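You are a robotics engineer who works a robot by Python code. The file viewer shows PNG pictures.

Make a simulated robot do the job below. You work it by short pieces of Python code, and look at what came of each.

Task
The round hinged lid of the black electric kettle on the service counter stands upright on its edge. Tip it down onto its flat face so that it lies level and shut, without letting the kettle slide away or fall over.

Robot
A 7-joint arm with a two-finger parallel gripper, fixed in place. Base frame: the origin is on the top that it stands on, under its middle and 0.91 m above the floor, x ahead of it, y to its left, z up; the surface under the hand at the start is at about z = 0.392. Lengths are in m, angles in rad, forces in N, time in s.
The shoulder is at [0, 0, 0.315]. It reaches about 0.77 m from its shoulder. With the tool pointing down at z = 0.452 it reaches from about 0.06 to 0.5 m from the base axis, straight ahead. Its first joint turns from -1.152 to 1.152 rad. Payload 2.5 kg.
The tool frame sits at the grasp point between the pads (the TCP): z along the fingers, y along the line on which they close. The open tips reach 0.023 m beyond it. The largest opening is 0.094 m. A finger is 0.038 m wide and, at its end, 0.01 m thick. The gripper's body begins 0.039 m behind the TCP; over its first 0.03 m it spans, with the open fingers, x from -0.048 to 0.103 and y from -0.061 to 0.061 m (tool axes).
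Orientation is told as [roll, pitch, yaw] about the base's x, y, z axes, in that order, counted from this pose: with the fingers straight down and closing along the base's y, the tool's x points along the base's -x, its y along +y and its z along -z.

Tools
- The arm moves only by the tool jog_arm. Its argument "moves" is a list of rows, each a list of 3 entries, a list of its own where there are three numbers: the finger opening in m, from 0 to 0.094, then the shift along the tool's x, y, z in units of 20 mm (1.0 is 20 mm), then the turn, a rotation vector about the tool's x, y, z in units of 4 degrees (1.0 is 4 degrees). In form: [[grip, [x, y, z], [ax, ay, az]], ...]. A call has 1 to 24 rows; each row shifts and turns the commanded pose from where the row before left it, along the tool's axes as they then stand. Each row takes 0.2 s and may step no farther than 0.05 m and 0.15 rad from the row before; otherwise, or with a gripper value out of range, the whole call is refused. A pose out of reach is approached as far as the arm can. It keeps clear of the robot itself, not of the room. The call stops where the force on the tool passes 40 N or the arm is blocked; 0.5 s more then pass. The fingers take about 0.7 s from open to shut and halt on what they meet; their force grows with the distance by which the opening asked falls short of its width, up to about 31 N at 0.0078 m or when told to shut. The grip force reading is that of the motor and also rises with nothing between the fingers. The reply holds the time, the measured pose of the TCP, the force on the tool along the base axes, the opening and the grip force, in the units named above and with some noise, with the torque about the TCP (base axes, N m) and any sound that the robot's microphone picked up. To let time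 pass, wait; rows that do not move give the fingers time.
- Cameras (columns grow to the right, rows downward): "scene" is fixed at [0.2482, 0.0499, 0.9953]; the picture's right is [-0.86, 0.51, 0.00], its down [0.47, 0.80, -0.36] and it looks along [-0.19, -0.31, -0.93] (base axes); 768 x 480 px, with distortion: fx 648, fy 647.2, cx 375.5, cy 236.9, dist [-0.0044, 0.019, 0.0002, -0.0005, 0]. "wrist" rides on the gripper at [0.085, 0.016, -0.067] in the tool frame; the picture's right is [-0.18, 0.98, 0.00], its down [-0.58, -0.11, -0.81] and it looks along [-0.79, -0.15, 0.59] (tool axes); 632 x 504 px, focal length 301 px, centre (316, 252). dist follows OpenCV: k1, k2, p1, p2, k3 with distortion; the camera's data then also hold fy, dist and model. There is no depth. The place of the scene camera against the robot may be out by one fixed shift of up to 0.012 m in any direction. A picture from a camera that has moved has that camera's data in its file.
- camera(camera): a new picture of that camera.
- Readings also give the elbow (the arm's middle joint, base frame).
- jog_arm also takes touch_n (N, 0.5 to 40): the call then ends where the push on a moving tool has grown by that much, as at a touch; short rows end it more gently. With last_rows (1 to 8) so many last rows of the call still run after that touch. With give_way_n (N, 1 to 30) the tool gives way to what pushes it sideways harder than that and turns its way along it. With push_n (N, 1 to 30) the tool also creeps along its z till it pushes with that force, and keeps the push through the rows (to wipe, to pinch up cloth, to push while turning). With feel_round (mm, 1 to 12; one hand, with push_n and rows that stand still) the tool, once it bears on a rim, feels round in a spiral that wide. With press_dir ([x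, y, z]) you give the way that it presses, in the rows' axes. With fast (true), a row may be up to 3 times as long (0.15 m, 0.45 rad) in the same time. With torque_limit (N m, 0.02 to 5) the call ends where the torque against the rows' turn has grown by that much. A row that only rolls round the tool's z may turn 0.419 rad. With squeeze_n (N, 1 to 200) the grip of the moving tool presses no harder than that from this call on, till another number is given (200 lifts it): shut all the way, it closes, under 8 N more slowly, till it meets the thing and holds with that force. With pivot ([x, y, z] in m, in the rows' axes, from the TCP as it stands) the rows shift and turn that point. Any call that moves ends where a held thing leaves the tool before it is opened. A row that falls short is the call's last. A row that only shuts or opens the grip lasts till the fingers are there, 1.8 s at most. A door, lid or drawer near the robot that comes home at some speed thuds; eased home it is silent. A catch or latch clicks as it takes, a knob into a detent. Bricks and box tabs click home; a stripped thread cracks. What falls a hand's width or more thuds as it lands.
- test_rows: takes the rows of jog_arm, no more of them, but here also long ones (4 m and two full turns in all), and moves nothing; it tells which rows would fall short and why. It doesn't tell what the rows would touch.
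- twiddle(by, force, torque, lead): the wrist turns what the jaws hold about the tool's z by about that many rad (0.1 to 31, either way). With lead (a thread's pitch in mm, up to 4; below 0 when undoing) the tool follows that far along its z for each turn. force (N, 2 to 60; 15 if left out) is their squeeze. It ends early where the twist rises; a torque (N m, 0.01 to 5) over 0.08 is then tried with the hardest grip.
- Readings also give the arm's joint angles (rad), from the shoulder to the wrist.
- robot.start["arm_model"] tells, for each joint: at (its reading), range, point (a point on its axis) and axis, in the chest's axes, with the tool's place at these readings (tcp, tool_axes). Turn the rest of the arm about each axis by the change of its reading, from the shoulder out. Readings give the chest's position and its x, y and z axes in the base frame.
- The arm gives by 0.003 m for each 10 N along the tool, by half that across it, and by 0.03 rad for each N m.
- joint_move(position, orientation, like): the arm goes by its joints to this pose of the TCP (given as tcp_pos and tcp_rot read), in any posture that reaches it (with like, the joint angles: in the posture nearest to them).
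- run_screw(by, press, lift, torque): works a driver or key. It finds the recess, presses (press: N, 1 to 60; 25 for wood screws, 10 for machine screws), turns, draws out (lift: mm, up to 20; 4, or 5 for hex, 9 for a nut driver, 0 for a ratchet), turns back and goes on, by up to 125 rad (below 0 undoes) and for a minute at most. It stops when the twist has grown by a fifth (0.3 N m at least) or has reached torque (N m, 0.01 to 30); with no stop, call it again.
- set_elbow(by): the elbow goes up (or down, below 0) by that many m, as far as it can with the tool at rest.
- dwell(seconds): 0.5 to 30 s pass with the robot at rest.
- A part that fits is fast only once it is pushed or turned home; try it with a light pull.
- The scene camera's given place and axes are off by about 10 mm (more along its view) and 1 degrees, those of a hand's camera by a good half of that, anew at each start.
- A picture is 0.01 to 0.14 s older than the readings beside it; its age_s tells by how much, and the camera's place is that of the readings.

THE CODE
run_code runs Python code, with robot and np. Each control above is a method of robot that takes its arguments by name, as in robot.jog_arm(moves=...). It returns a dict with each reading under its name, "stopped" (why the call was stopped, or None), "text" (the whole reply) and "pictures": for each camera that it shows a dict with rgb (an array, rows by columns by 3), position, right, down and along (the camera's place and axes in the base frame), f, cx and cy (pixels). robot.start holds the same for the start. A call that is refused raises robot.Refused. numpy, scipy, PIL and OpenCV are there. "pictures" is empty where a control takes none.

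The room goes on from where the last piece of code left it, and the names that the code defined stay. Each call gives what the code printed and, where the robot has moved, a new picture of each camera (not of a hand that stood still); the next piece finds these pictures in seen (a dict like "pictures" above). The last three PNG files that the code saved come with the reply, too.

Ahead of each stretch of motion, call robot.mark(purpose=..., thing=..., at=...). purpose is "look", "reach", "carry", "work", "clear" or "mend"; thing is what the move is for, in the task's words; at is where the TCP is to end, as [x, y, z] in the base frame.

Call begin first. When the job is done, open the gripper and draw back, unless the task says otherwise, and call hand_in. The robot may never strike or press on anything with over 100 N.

Request:
begin()

```text
The code runs in /workdir/runs/start0.
clock: 0.0
tcp_pos: [0.2127, -0.2672, 0.4554]
tcp_rot: [0.0, 0.0, -0.001]
contact_force: [-0.6, 0.6, -0.4]
moment: [0.01, 0.0, -0.02]
width: 0.0941
finger_force: 0.1
joint angles: [0.841, 0.044, -0.061, 1.576, 0.002, 1.522, -0.902]
elbow: [0.0285, -0.0298, 0.6174]
chest position: [0.0002, 0.0007, 0.3157]
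chest axes: [[1.0, 0.0004, 0.0], [-0.0004, 1.0, 0.0], [0.0, 0.0, 1.0]]
at 0 s; pictures: scene, wrist
```

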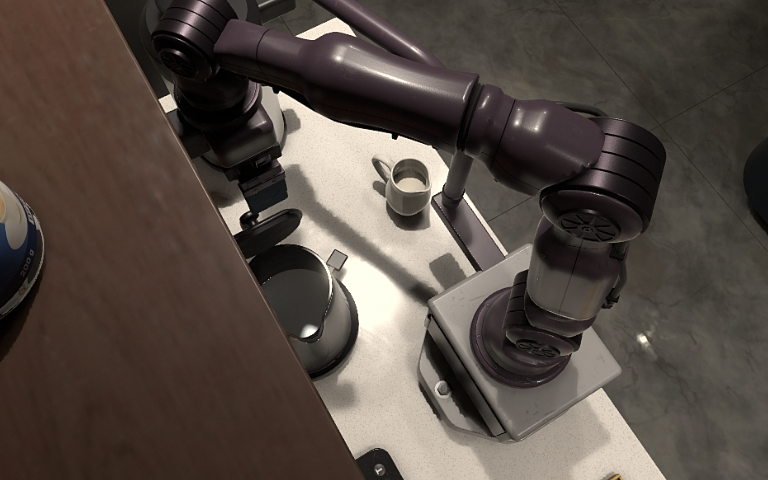

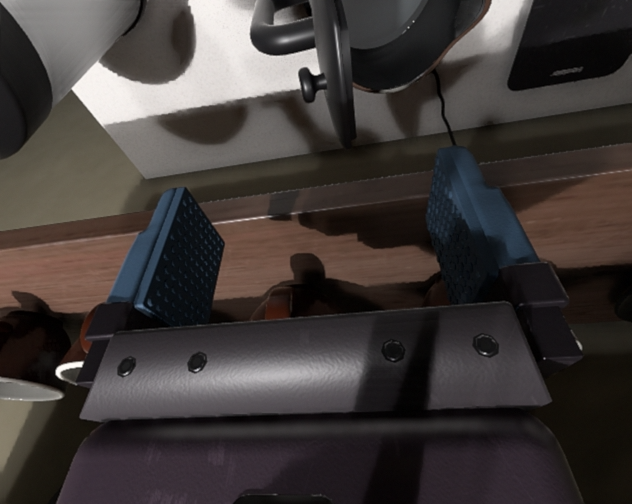

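```python
from PIL import Image
s=robot.start
for k,v in s.items():
    if k!='pictures': print(k,v)
for c,p in s['pictures'].items():
    print(c,{k:v for k,v in p.items() if k!='rgb'})
im=Image.fromarray(s['pictures']['scene']['rgb'])
im.crop((130,60,450,400)).resize((1280,1360),Image.LANCZOS).save('a.png')
im=Image.fromarray(s['pictures']['wrist']['rgb'])
im.resize((1264,1008),Image.LANCZOS).save('b.png')
```

```text
stopped None
text clock: 0.0
tcp_pos: [0.2127, -0.2672, 0.4554]
tcp_rot: [0.0, 0.0, -0.001]
contact_force: [-0.6, 0.6, -0.4]
moment: [0.01, 0.0, -0.02]
width: 0.0941
finger_force: 0.1
joint angles: [0.841, 0.044, -0.061, 1.576, 0.002, 1.522, -0.902]
elbow: [0.0285, -0.0298, 0.6174]
chest position: [0.0002, 0.0007, 0.3157]
chest axes: [[1.0, 0.0004, 0.0], [-0.0004, 1.0, 0.0], [0.0, 0.0, 1.0]]
clock 0.0
tcp_pos [0.2127, -0.2672, 0.4554]
tcp_rot [0.0, 0.0, -0.001]
contact_force [-0.6, 0.6, -0.4]
moment [0.01, 0.0, -0.02]
width 0.0941
finger_force 0.1
joint angles [0.841, 0.044, -0.061, 1.576, 0.002, 1.522, -0.902]
elbow [0.0285, -0.0298, 0.6174]
chest position [0.0002, 0.0007, 0.3157]
chest axes [[1.0, 0.0004, 0.0], [-0.0004, 1.0, 0.0], [0.0, 0.0, 1.0]]
arm_model {'at': [0.84142, 0.04363, -0.06074, 1.57656, 0.00262, 1.52158, -0.90251], 'range': [[-1.11701, 1.11701], [-1.46608, 2.05949], [-2.56563, 2.56563], [0.03491, 2.56563], [-2.86234, 2.86234], [-2.00713, 2.00713], [-3.00197, 3.00197]], 'point': [[0.0, 0.0, -0.115], [0.0, 0.0, 0.0], [0.0026, -0.0029, 0.0899], [0.0257, -0.0312, 0.2985], [0.086, -0.1074, 0.3211], [0.2123, -0.2673, 0.3111], [0.2123, -0.2673, 0.2471]], 'axis': [[0.0, 0.0, -1.0], [0.7455, 0.6665, 0.0], [0.029, -0.0325, 0.9991], [0.7846, 0.62, -0.0026], [0.6192, -0.7837, -0.0492], [0.7847, 0.6199, 0.0], [0.0, 0.0, -1.0]], 'slides': [False, False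, False, False, False, False, False], 'tcp': [0.2123, -0.2673, 0.1401], 'tool_axes': [[-1.0, -0.0004, 0.0], [-0.0004, 1.0, 0.0], [0.0, 0.0, -1.0]]}
scene {'position': array([0.2482, 0.0499, 0.9953]), 'right': array([-0.8604,  0.5096,  0.    ]), 'down': array([ 0.4745,  0.8012, -0.3646]), 'along': array([-0.1858, -0.3137, -0.9312]), 'f': 648.0, 'cx': 375.5, 'cy': 236.9, 'fy': 647.2, 'dist': array([-0.0044,  0.019 ,  0.0002, -0.0005,  0.    ]), 'model': 'radial', 'age_s': 0.084}
wrist {'position': array([ 0.1267, -0.2512,  0.5217]), 'right': array([ 1.815e-01,  9.833e-01, -8.000e-04]), 'down': array([ 0.5819, -0.1066,  0.8063]), 'along': array([ 0.7928, -0.1468, -0.5915]), 'f': 301.4, 'cx': 316.0, 'cy': 252.0, 'age_s': 0.036}
at 0 s; pictures: a.png, b.png
```

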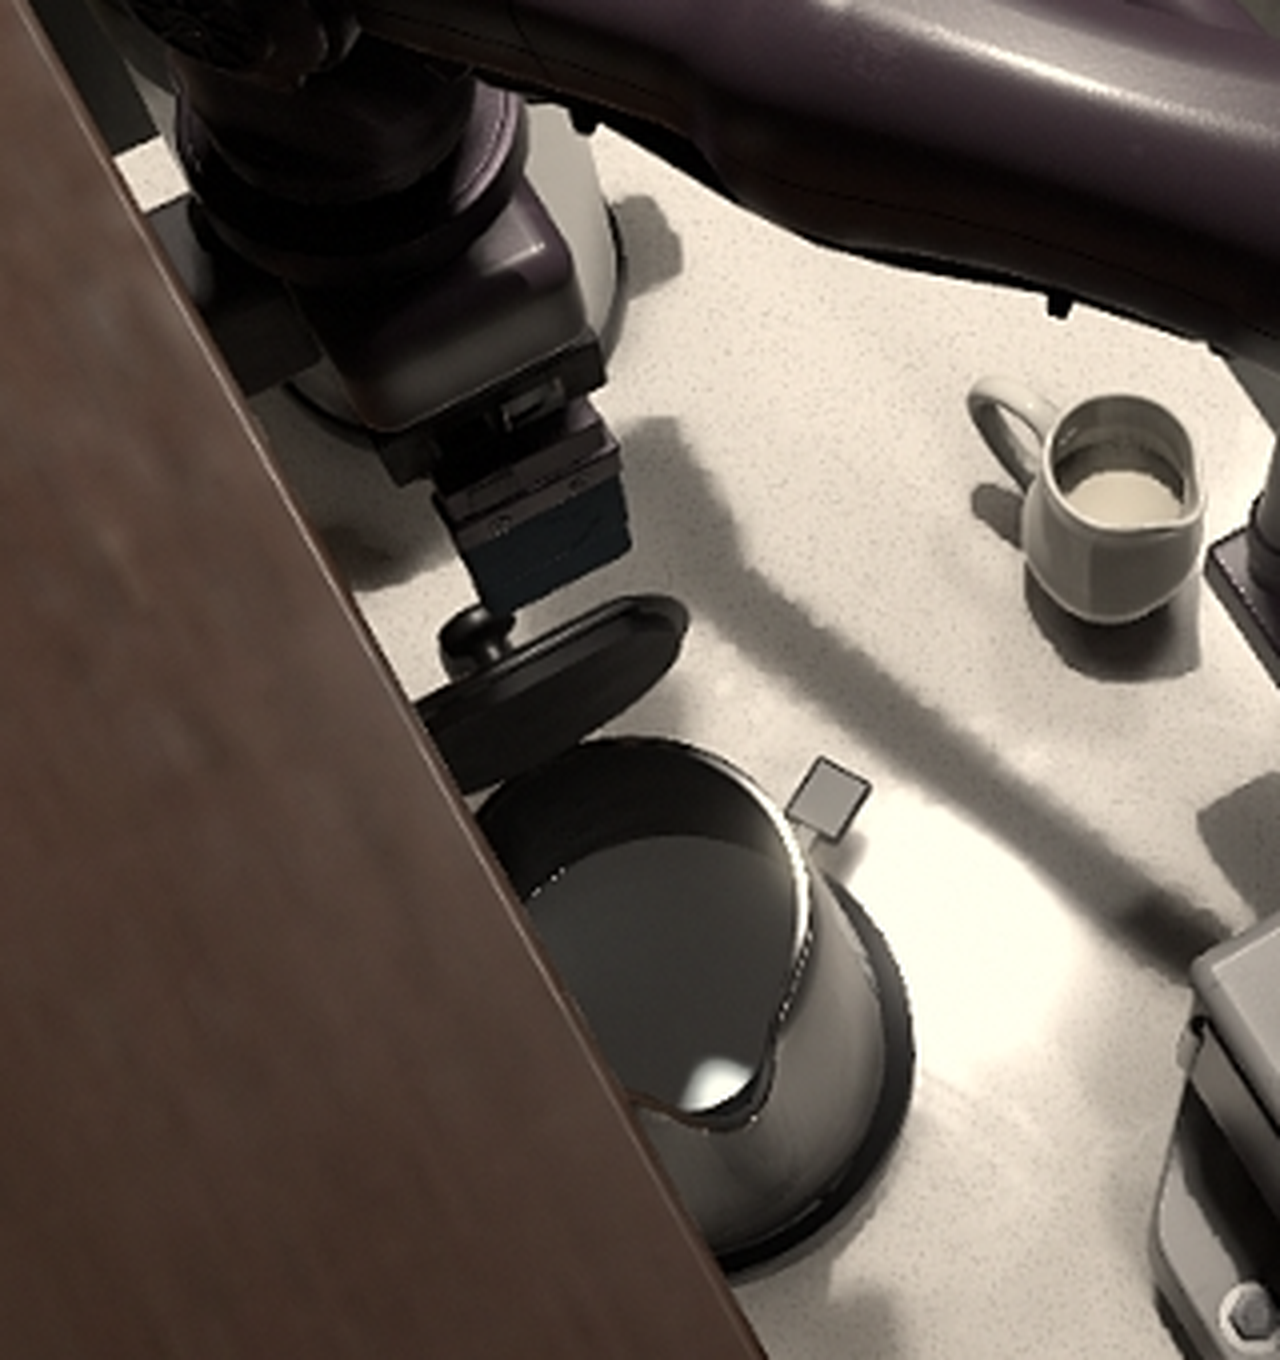

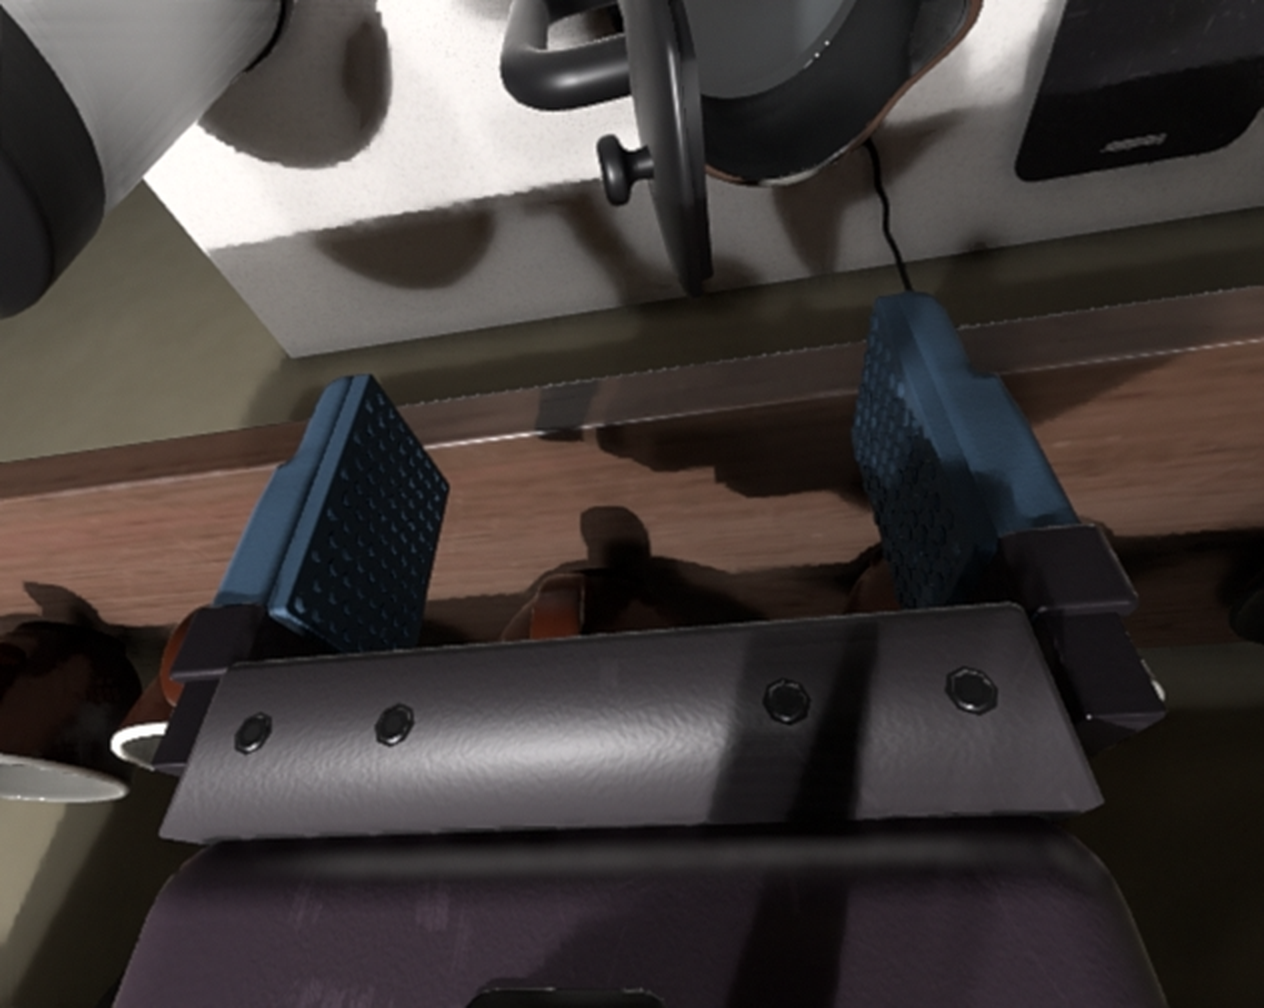

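```python
import cv2
S=s['pictures']['scene'];W=s['pictures']['wrist']
def ray(c,u,v):
    fy=c.get('fy',c['f'])
    if 'dist' in c:
        K=np.array([[c['f'],0,c['cx']],[0,fy,c['cy']],[0,0,1]])
        x,y=cv2.undistortPoints(np.array([[[u,v]]],float),K,np.array(c['dist']))[0,0]
    else: x,y=(u-c['cx'])/c['f'],(v-c['cy'])/fy
    d=np.array(c['along'])+x*np.array(c['right'])+y*np.array(c['down'])
    return np.array(c['position']),d/np.linalg.norm(d)
def proj(c,P):
    P=np.atleast_2d(P)-np.array(c['position'])
    x=P@c['right']/(P@c['along']);y=P@c['down']/(P@c['along'])
    if 'dist' in c:
        k1,k2,p1,p2,k3=c['dist'];r2=x*x+y*y;f=1+k1*r2+k2*r2*r2
        x,y=x*f+2*p1*x*y+p2*(r2+2*x*x),y*f+p1*(r2+2*y*y)+2*p2*x*y
    return np.stack([c['cx']+c['f']*x,c['cy']+c.get('fy',c['f'])*y],1)
def tri(*rs):
    A=np.zeros((3,3));b=np.zeros(3)
    for o,d in rs:
        M=np.eye(3)-np.outer(d,d);A+=M;b+=M@o
    p=np.linalg.solve(A,b)
    return p.round(4),[round(float(np.linalg.norm(np.cross(p-o,d))),4) for o,d in rs]
def atz(c,u,v,z):
    o,d=ray(c,u,v);return (o+d*(z-o[2])/d[2]).round(4)
print('knob',tri(ray(W,307,85),ray(S,249,219.5)))
print('spout',tri(ray(W,490,0),ray(S,311,342)))
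for z in (0,0.2,0.25,0.27,0.3):
    print(z,[atz(S,*p,z) for p in [(311,342),(332,285),(290,245),(358,325)]])
print('wall',atz(W,146,178,0),atz(W,631,104,0))
for p in [(0,230),(300,187),(631,143),(0,249),(300,213),(631,170)]:
    print(p,ray(W,*p)[1].round(3))
for p in [(103,0),(235,237),(364,479)]:
    print(p,ray(S,*p)[1].round(3))
def gam(a,g=0.55): return (255*(a/255.)**g).astype(np.uint8)
Image.fromarray(gam(S['rgb'])).resize((1536,960),Image.LANCZOS).save('a.png')
Image.fromarray(gam(W['rgb'])).crop((220,0,520,170)).resize((1500,850),Image.LANCZOS).save('b.png')
Image.fromarray(gam(S['rgb'])).crop((210,190,380,390)).resize((1190,1400),Image.LANCZOS).save('c.png')
```

```text
knob (array([ 0.2249, -0.2762,  0.3031]), [0.0005, 0.0005])
spout (array([ 0.2272, -0.1316,  0.2212]), [0.0033, 0.0033])
0 [array([ 0.225 , -0.1856,  0.    ]), array([ 0.1518, -0.2496,  0.    ]), array([ 0.1776, -0.3446,  0.    ]), array([ 0.1488, -0.1717,  0.    ])]
0.2 [array([ 0.2296, -0.1383,  0.2   ]), array([ 0.1712, -0.1894,  0.2   ]), array([ 0.1918, -0.2653,  0.2   ]), array([ 0.1688, -0.1272,  0.2   ])]
0.25 [array([ 0.2308, -0.1264,  0.25  ]), array([ 0.176 , -0.1744,  0.25  ]), array([ 0.1954, -0.2455,  0.25  ]), array([ 0.1737, -0.1161,  0.25  ])]
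0.27 [array([ 0.2313, -0.1217,  0.27  ]), array([ 0.178 , -0.1684,  0.27  ]), array([ 0.1968, -0.2376,  0.27  ]), array([ 0.1757, -0.1116,  0.27  ])]
0.3 [array([ 0.232 , -0.1146,  0.3   ]), array([ 0.1809, -0.1593,  0.3   ]), array([ 0.1989, -0.2257,  0.3   ]), array([ 0.1787, -0.1049,  0.3   ])]
wall [ 0.4887 -0.6977  0.    ] [0.4945 0.2414 0.    ]
(0, 230) [ 0.386 -0.807 -0.448]
(300, 187) [ 0.642 -0.172 -0.747]
(631, 143) [ 0.518  0.617 -0.593]
(0, 249) [ 0.412 -0.812 -0.413]
(300, 213) [ 0.701 -0.183 -0.689]
(631, 170) [ 0.56   0.618 -0.552]
(103, 0) [ 0.002 -0.717 -0.697]
(235, 237) [ 0.001 -0.414 -0.91 ]
(364, 479) [ 0.006 -0.022 -1.   ]
at 0 s; pictures: a.png, b.png, c.png
```

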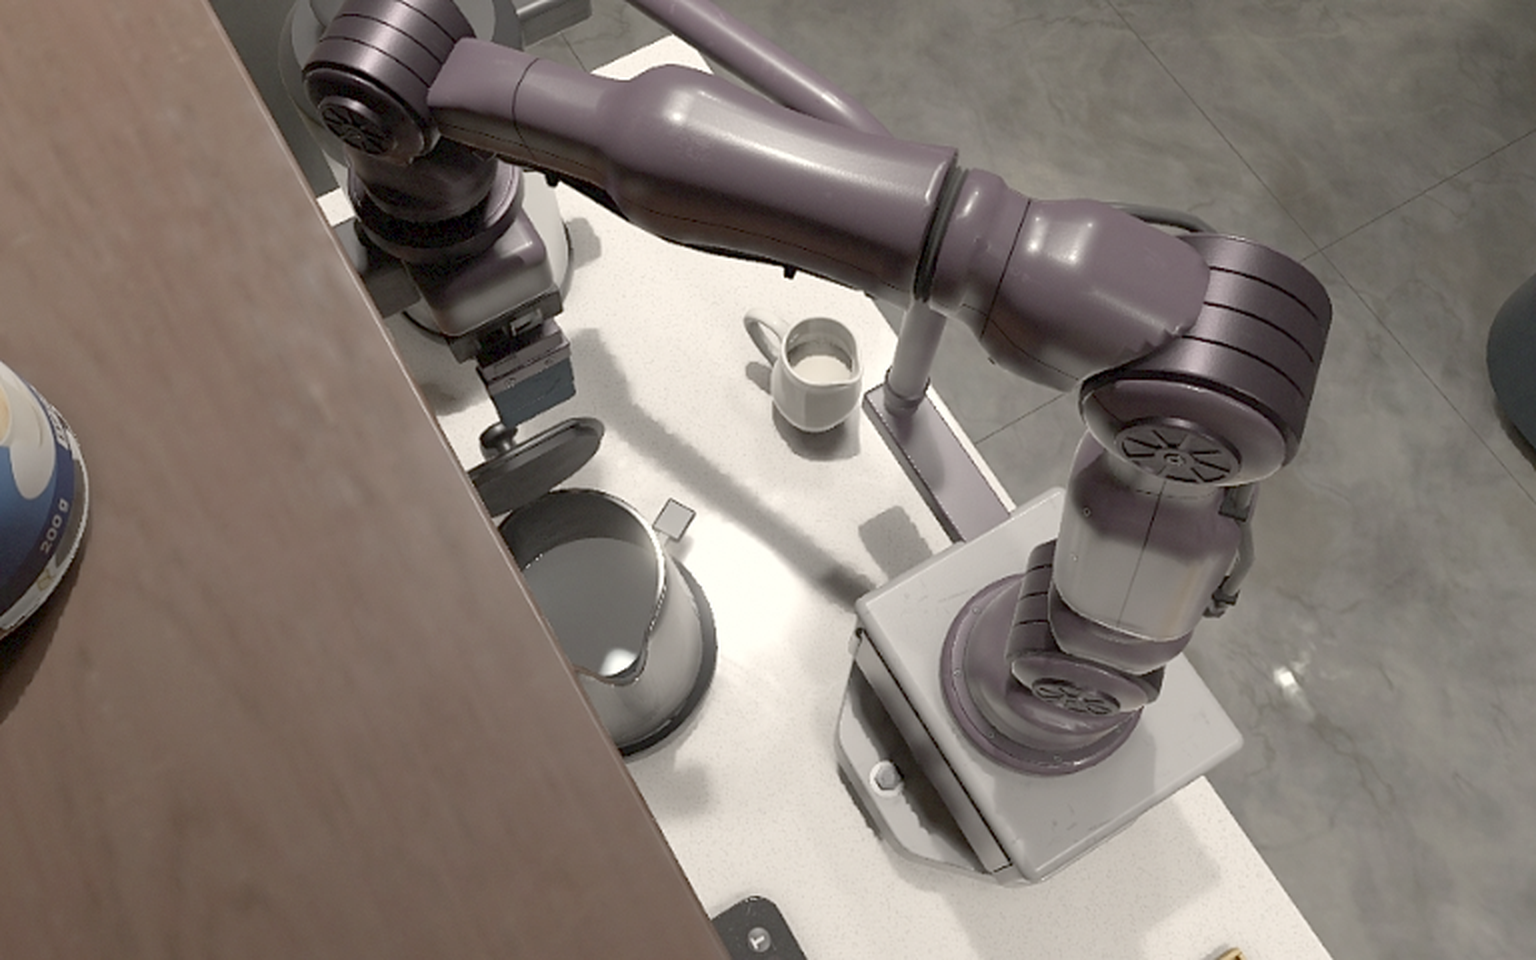

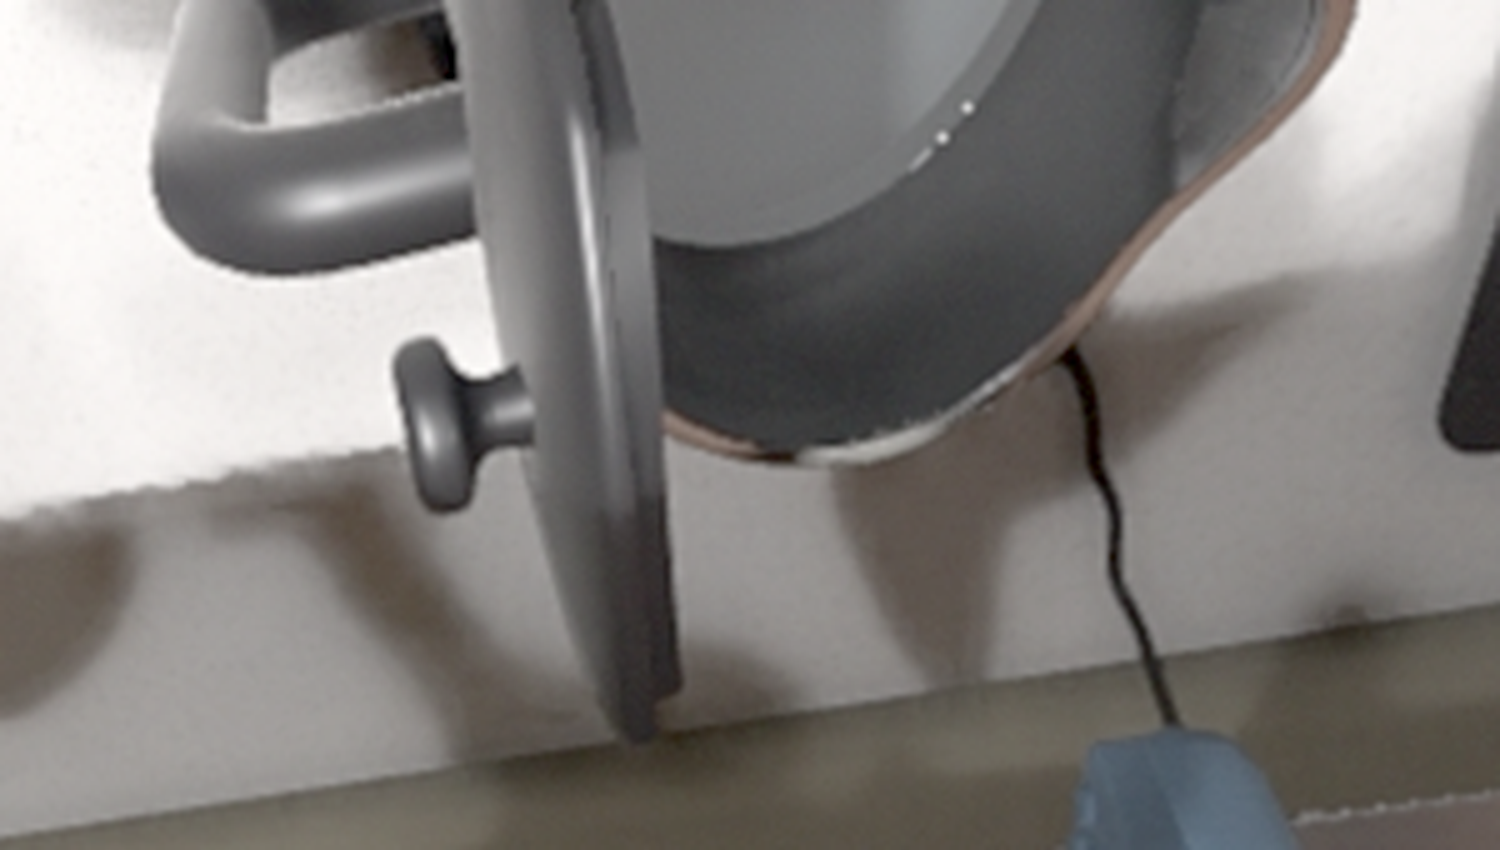

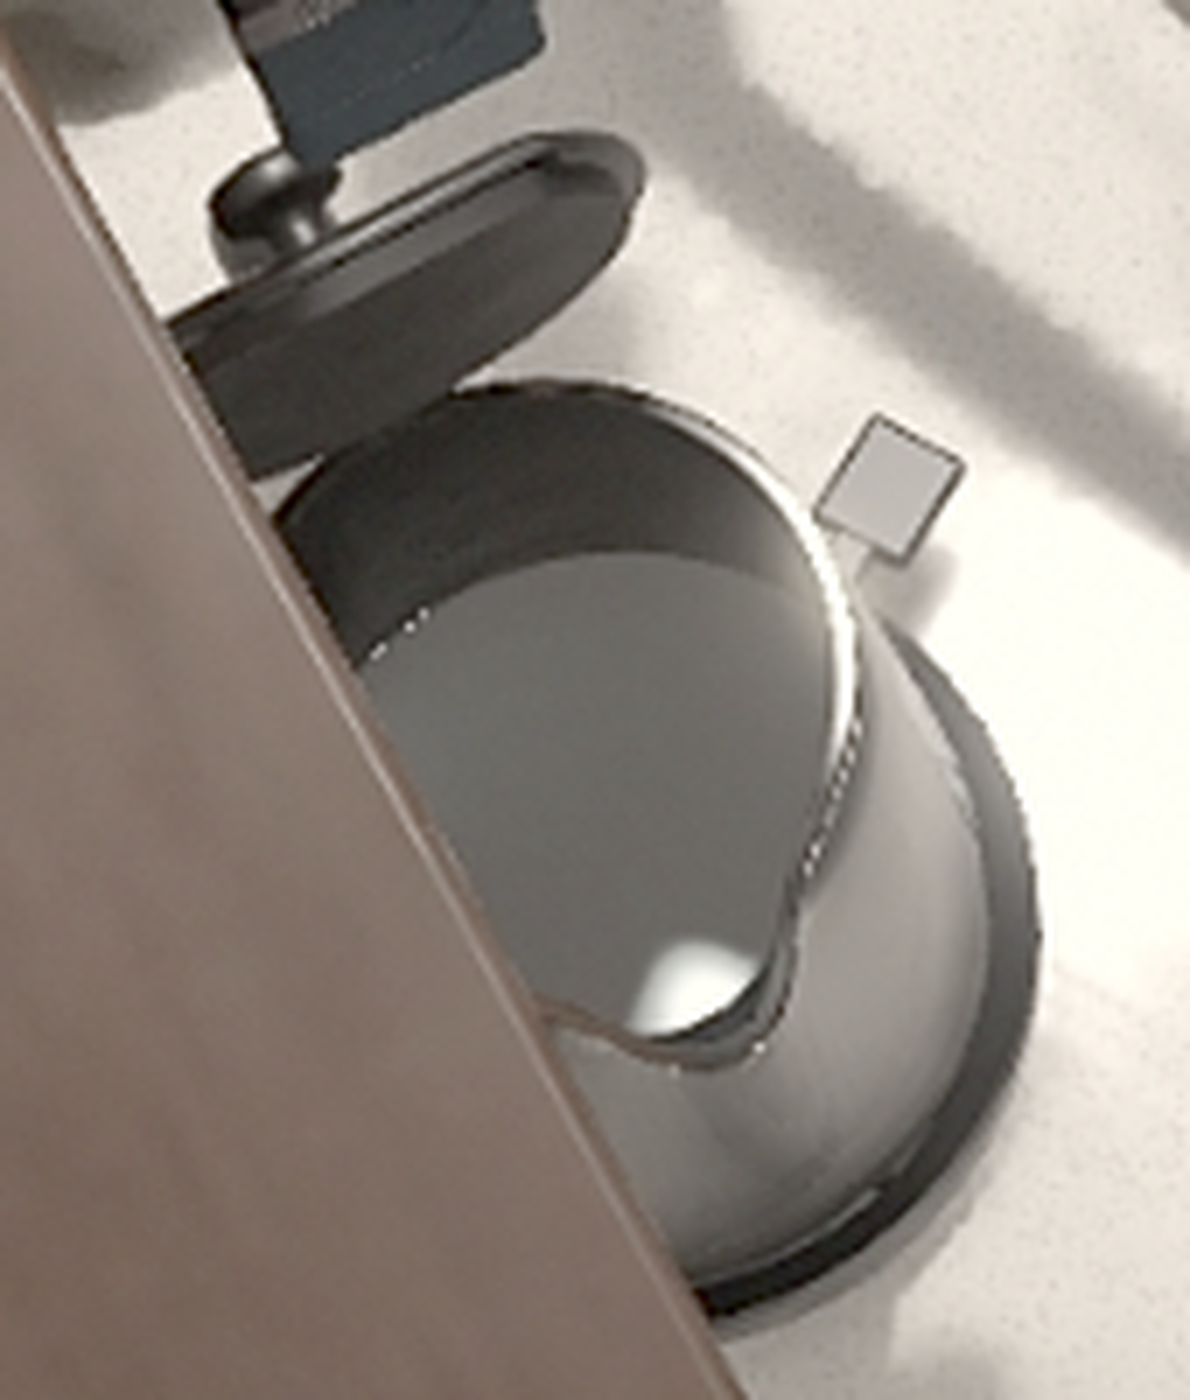

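```python
from scipy.optimize import least_squares
from scipy.spatial.transform import Rotation as Ro
cS=lambda L:np.array([(210+(x+.5)/7-.5,190+(y+.5)/7-.5) for x,y in L])
cW=lambda L:np.array([(220+(x+.5)/5-.5,(y+.5)/5-.5) for x,y in L])
rimS=cS([(275,518),(320,462),(460,388),(540,376),(620,384),(700,412),(770,465),(820,535),(850,600),(862,680)])
rimW=cW([(668,432),(720,453),(790,465),(860,464),(930,445),(1000,405),(1060,358),(1100,315)])
lidS=cS([(168,320),(250,272),(350,220),(450,168),(530,135),(590,130),(630,148),(645,180),(636,210)])
lidW=cW([(640,742),(655,700),(640,520),(620,300),(600,130),(575,10)])
t=np.linspace(0,2*np.pi,1500)
def circ(c,a,b,r): return np.array(c)+r*(np.outer(np.cos(t),a)+np.outer(np.sin(t),b))
def dist(cam,P,pts):
    q=proj(cam,P);return np.array([np.min(np.linalg.norm(q-p,axis=1)) for p in pts])
def f(p):
    P=circ(p[:3],[1,0,0],[0,1,0],p[3]);return np.r_[dist(S,P,rimS),dist(W,P,rimW)]
r=least_squares(f,[0.23,-0.2,0.23,0.06],diff_step=1e-3);rim=r.x;print(rim,r.fun.round(1))
def lidc(p):
    yaw,ang=p[4],p[5]
    a=np.array([np.cos(yaw),np.sin(yaw),0]);fw=np.array([-np.sin(yaw),np.cos(yaw),0])
    return circ(p[:3],a,fw*np.cos(ang)+np.array([0,0,1])*np.sin(ang),p[3])
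def g(p):
    P=lidc(p);return np.r_[dist(S,P,lidS),dist(W,P,lidW),(p[3]-rim[3])*500]
r=least_squares(g,[0.23,-0.26,0.29,0.06,0.05,1.55],diff_step=1e-3);lid=r.x;print(lid,r.fun.round(1))
def over(cam,curves,box,k,name,g_=0.55):
    im=np.array(Image.fromarray(gam(cam['rgb'],g_)).crop(box).resize(((box[2]-box[0])*k,(box[3]-box[1])*k),Image.LANCZOS))
    for P,col in curves:
        for u,v in proj(cam,P):
            cv2.circle(im,(int((u+.5-box[0])*k),int((v+.5-box[1])*k)),2,col,-1)
    Image.fromarray(im).save(name)
def seg(a,b,n=30): return np.linspace(a,b,n)
T=np.array(s['tcp_pos'])
tips=np.vstack([seg(T+[-.019,y,-.023],T+[.019,y,-.023],10) for y in (.047,.057,-.047,-.057)])
body=np.vstack([seg(T+[.048,.061,z],T+[-.103,.061,z]) for z in (.039,.069)]+[seg(T+[.048,.061,z],T+[.048,-.061,z]) for z in (.039,.069)])
cur=[(circ(rim[:3],[1,0,0],[0,1,0],rim[3])[::15],(0,255,0)),(lidc(lid)[::15],(255,0,0)),(tips,(255,255,0)),(body,(0,255,255))]
over(S,cur,(130,60,400,390),4,'a.png');over(W,cur[:3],(0,0,632,504),2,'b.png')
o,d=ray(W,600,323);print('shelf back',o+d*(0.492-o[0])/d[0])
print('edge',[atz(W,*p,0.392) for p in [(0,249),(300,213),(631,170)]])
```

```text
[ 0.22204531 -0.20743331  0.23255519  0.05518628] [1.  1.3 0.4 0.1 0.2 0.3 0.6 0.8 0.1 0.8 0.3 0.8 0.9 0.1 0.4 0.1 0.2 0.1]
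[ 0.22331378 -0.25127757  0.28958309  0.05454404  0.03651635  1.60587109] [ 0.2  1.8  2.8  1.2  1.2  2.2  1.7  0.1  2.6  2.3  0.2  0.3  0.7  1.2
  0.2 -0.3]
shelf back [ 0.492      -0.00080142  0.38820361]
edge [array([ 0.256 , -0.5061,  0.392 ]), array([ 0.2587, -0.2857,  0.392 ]), array([ 0.2584, -0.1058,  0.392 ])]
at 0 s; pictures: a.png, b.png
```

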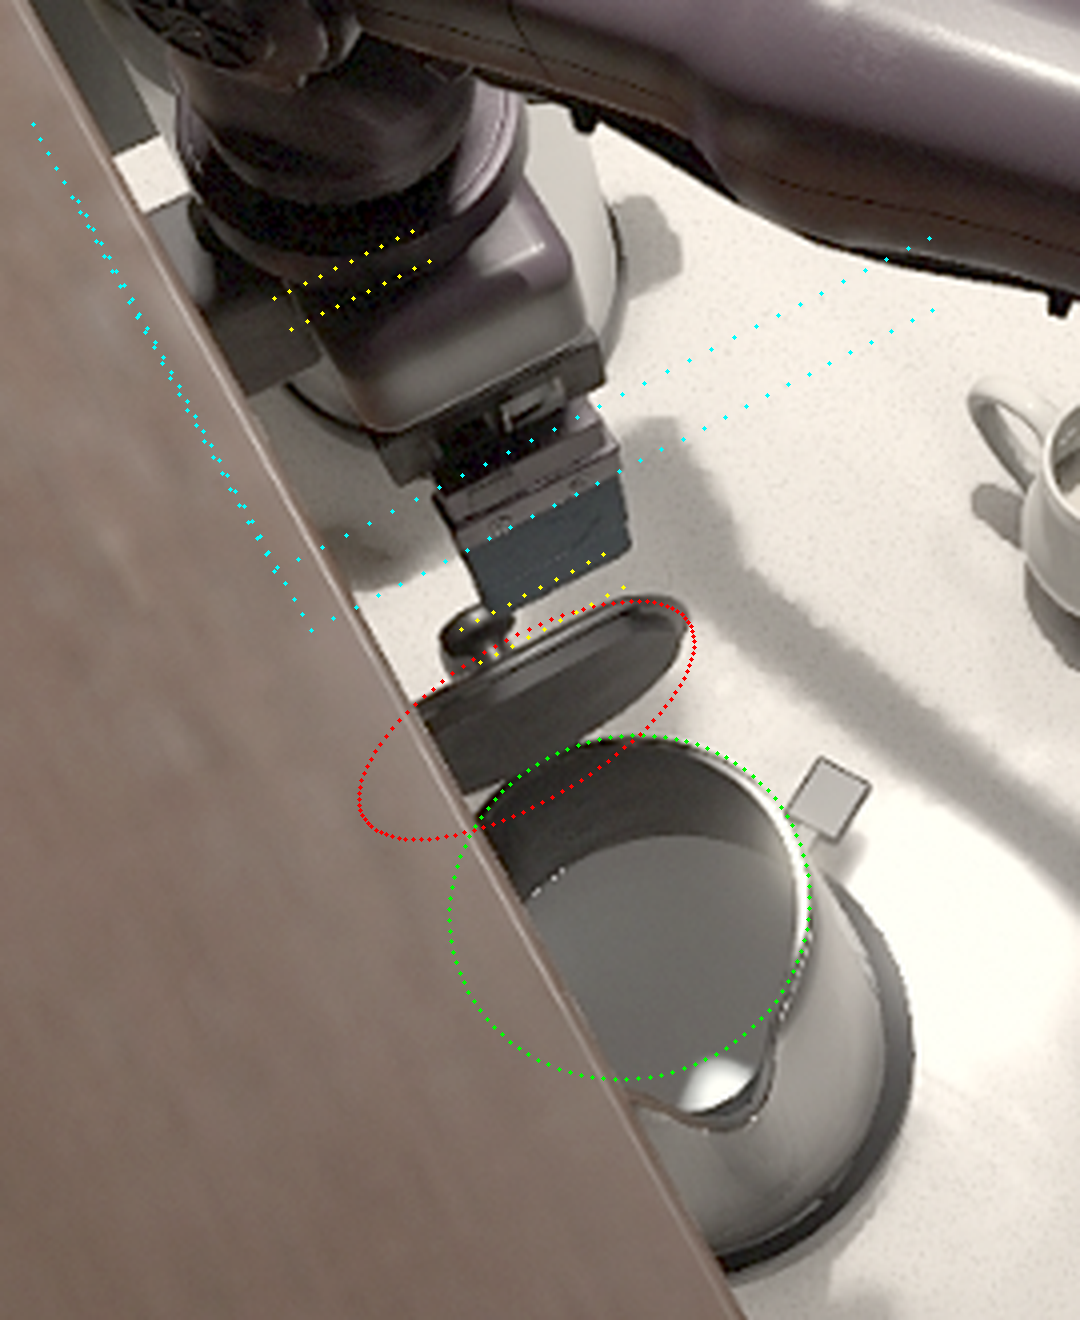

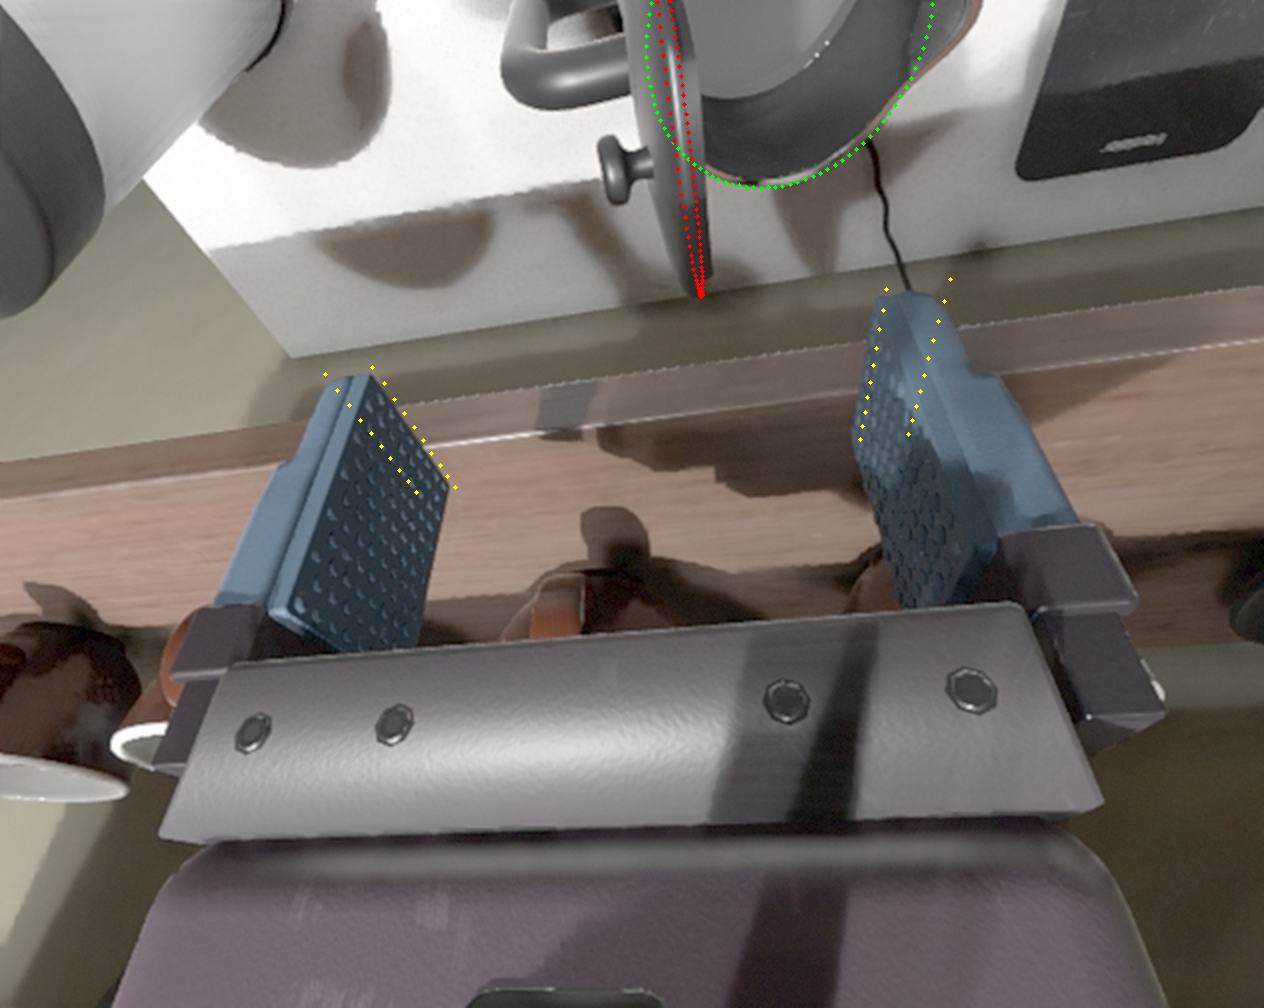

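```python
# correct the scene camera by a small rotation from the fingertip
def fixcam(c,Rc):
    c=dict(c)
    for k in('right','down','along'): c[k]=Rc@np.array(c[k])
    return c
o,d=ray(S,130+563/4-.5,60+583/4-.5);P=T+[0,.0555,-.022];e=(P-o)/np.linalg.norm(P-o)
Rfix=Ro.from_rotvec(np.cross(d,e)).as_matrix();print(np.degrees(np.cross(d,e)))
S0=S;S=fixcam(s['pictures']['scene'],Rfix)
r=least_squares(f,rim,diff_step=1e-3);rim=r.x;print(rim,r.fun.round(1))
print('knob',tri(ray(W,306.5,84.5),ray(S,249,220.5)))
for z in (0,.1,.15,.18,.2): print(z,'mast',atz(S,452,200,z),'ped',atz(S,428,303,z),atz(S,530,243,z),atz(S,621,371,z),atz(S,514,441,z))
print('urn base',[atz(S,*p,0) for p in [(285,125),(280,150),(220,169),(203,157)]])
print('jug',atz(S,407,197,0))
R0=np.diag([-1.,1,-1])
def Rof(rpy): return Ro.from_euler('xyz',rpy).as_matrix()@R0
def rows(p,R,way):
    out=[]
    for gr,q,Q in way:
        out.append([float(gr),(R.T@(np.array(q)-p)/.02).tolist(),(np.degrees(Ro.from_matrix(R.T@Q).as_rotvec())/4).tolist()])
        p,R=np.array(q),Q
    return out
tilt=np.radians(27)
print(Rof([0,-tilt,0]).round(2))
A=np.array([0.208,-0.303,0.358])
def approach():
    way=[];n=12
    for i in range(1,n+1):
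        u=i/n;u=u*u*(3-2*u)
        C=np.array([0.203,-0.306,0.425])
        q=(1-u)**2*T+2*u*(1-u)*C+u*u*A
        way.append((0,q,Rof([0,-tilt*min(1,u*1.1),0])))
    return way
mv=rows(T,Rof(s['tcp_rot']),approach()+[(0,[.208,-.2,.335],Rof([0,-tilt,0])),(0,[.208,-.165,.27],Rof([0,-tilt,0]))])
print(robot.test_rows(moves=mv)['text'])
Image.fromarray(gam(S['rgb'],.45)).crop((130,40,310,220)).resize((1260,1260),Image.LANCZOS).save('a.png')
```

```text
[ 0.53243954 -0.59149567  0.24173992]
[ 0.23037997 -0.20489523  0.21587458  0.05594239] [1.3 1.6 0.5 0.1 0.3 0.4 0.7 0.9 0.1 0.8 0.1 0.8 1.2 0.4 0.1 0.1 0.5 0.7]
knob (array([ 0.2341, -0.2784,  0.2804]), [0.0003, 0.0003])
0 mast [-0.0818 -0.2673  0.    ] ped [ 0.0473 -0.1368  0.    ] [-0.15  -0.138  0.   ] [-0.1492  0.1023  0.    ] [0.0492 0.1039 0.    ]
0.1 mast [-0.0486 -0.2354  0.1   ] ped [ 0.0675 -0.1181  0.1   ] [-0.11   -0.1191  0.1   ] [-0.1092  0.097   0.1   ] [0.0692 0.0985 0.1   ]
0.15 mast [-0.032  -0.2195  0.15  ] ped [ 0.0776 -0.1087  0.15  ] [-0.09   -0.1097  0.15  ] [-0.0893  0.0944  0.15  ] [0.0792 0.0957 0.15  ]
0.18 mast [-0.0221 -0.2099  0.18  ] ped [ 0.0836 -0.1031  0.18  ] [-0.078 -0.104  0.18 ] [-0.0773  0.0928  0.18  ] [0.0852 0.0941 0.18  ]
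0.2 mast [-0.0155 -0.2036  0.2   ] ped [ 0.0877 -0.0993  0.2   ] [-0.07   -0.1002  0.2   ] [-0.0693  0.0918  0.2   ] [0.0892 0.093  0.2   ]
urn base [array([ 0.0928, -0.5373,  0.    ]), array([ 0.1232, -0.4978,  0.    ]), array([ 0.2286, -0.5174,  0.    ]), array([ 0.2438, -0.5531,  0.    ])]
jug [-0.0196 -0.3103  0.    ]
[[-0.89  0.    0.45]
 [ 0.    1.    0.  ]
 [-0.45  0.   -0.89]]
every row is in reach
at 0 s; pictures: scene, wrist, a.png
```

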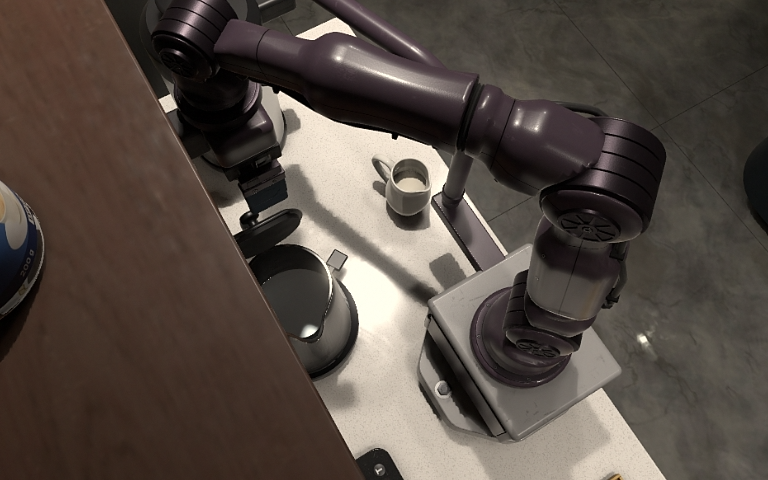

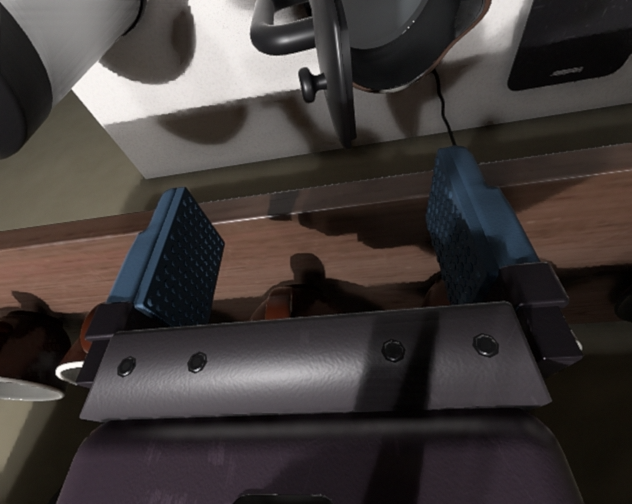

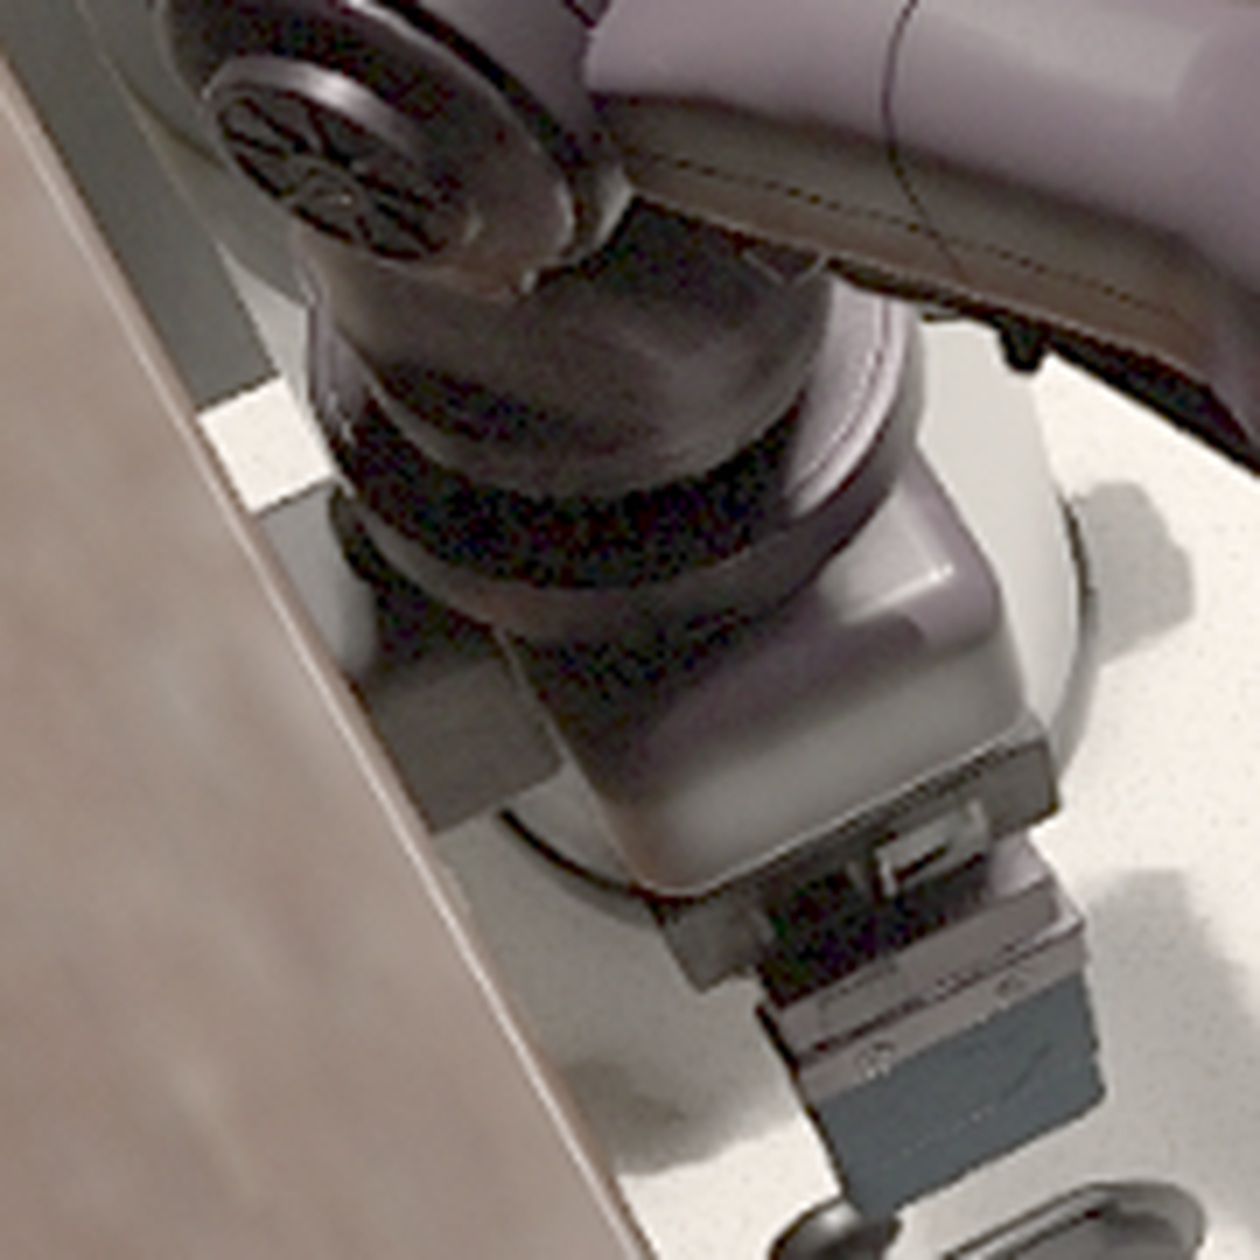

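```python
W0=W
A=np.array([0.208,-0.303,0.353])
robot.mark(purpose="reach",thing="kettle lid",at=A.tolist())
r=robot.jog_arm(moves=rows(T,Rof(s['tcp_rot']),approach()))
print(r['text'])
```

```text
clock: 2.8
tcp_pos: [0.2085, -0.3025, 0.3536]
tcp_rot: [0.003, -0.467, 0.001]
contact_force: [-0.1, 0.4, 0.5]
moment: [0.01, 0.0, -0.02]
width: 0.0001
finger_force: 24.1
joint angles: [0.988, 0.073, -0.185, 1.951, 0.534, 0.997, -1.442]
elbow: [0.0222, -0.0449, 0.6164]
joints allow a turn about the tool's z of: [4.363, -1.571]
chest position: [0.0002, 0.0007, 0.3157]
chest axes: [[1.0, 0.0, 0.0], [0.0, 1.0, 0.0], [0.0, 0.0, 1.0]]
at 3 s; pictures: scene, wrist
```

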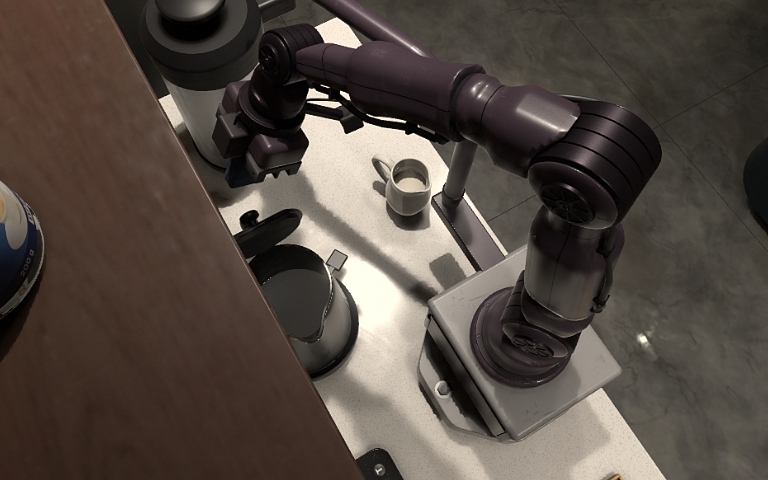

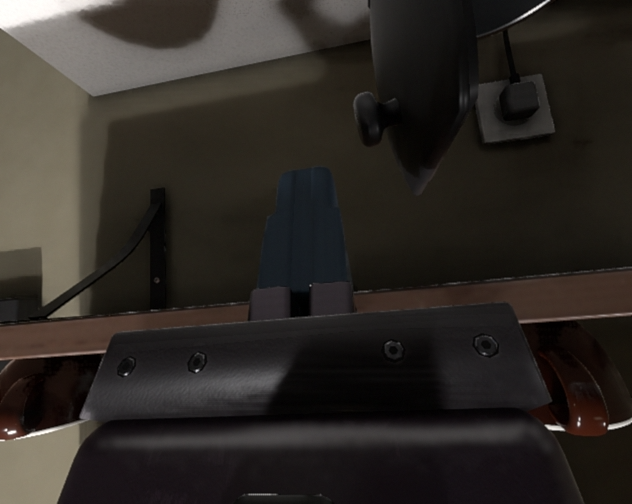

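```python
W1=seen['wrist'];S1=fixcam(seen['scene'],Rfix)
print({k:v for k,v in W1.items() if k!='rgb'})
print('knob ww',tri(ray(W0,306.5,84.5),ray(W1,368,119)))
print('knob ws',tri(ray(S,249,220.5),ray(W1,368,119)))
print('corner',tri(ray(W0,146,178),ray(W1,94,96)),atz(W0,146,178,0),atz(W1,94,96,0))
def xz(r1,r2):
    (o1,d1),(o2,d2)=r1,r2
    a=np.linalg.solve(np.array([d1[[0,2]],-d2[[0,2]]]).T,(o2-o1)[[0,2]]);return (o1+a[0]*d1).round(4)
print('shelf top',xz(ray(W0,300,213),ray(W1,400,310)),'bot',xz(ray(W0,300,187),ray(W1,400,287)))
o,d=ray(W1,419,195);print('lid top',o+d*(0.232-o[0])/d[0])
Image.fromarray(gam(W1['rgb'],.42)).crop((260,0,570,230)).resize((1550,1150),Image.LANCZOS).save('a.png')
Image.fromarray(gam(S1['rgb'],.5)).crop((190,20,390,280)).resize((1000,1300),Image.LANCZOS).save('b.png')
```

```text
{'position': array([ 0.0997, -0.2877,  0.3741]), 'right': array([0.1626, 0.983 , 0.0847]), 'down': array([ 0.1573, -0.1107,  0.9813]), 'along': array([ 0.9741, -0.1462, -0.1727]), 'f': 301.4, 'cx': 316.0, 'cy': 252.0, 'age_s': 0.036}
knob ww (array([ 0.2292, -0.2775,  0.292 ]), [0.0001, 0.0001])
knob ws (array([ 0.2345, -0.2761,  0.2879]), [0.0013, 0.0013])
corner (array([ 4.889e-01, -6.975e-01, -1.000e-04]), [0.0003, 0.0003]) [ 0.4887 -0.6977  0.    ] [ 0.4889 -0.697   0.    ]
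shelf top [ 0.2703 -0.2888  0.3806] bot [ 0.2581 -0.2864  0.3687]
lid top [ 0.232      -0.25982684  0.33052534]
at 3 s; pictures: a.png, b.png
```

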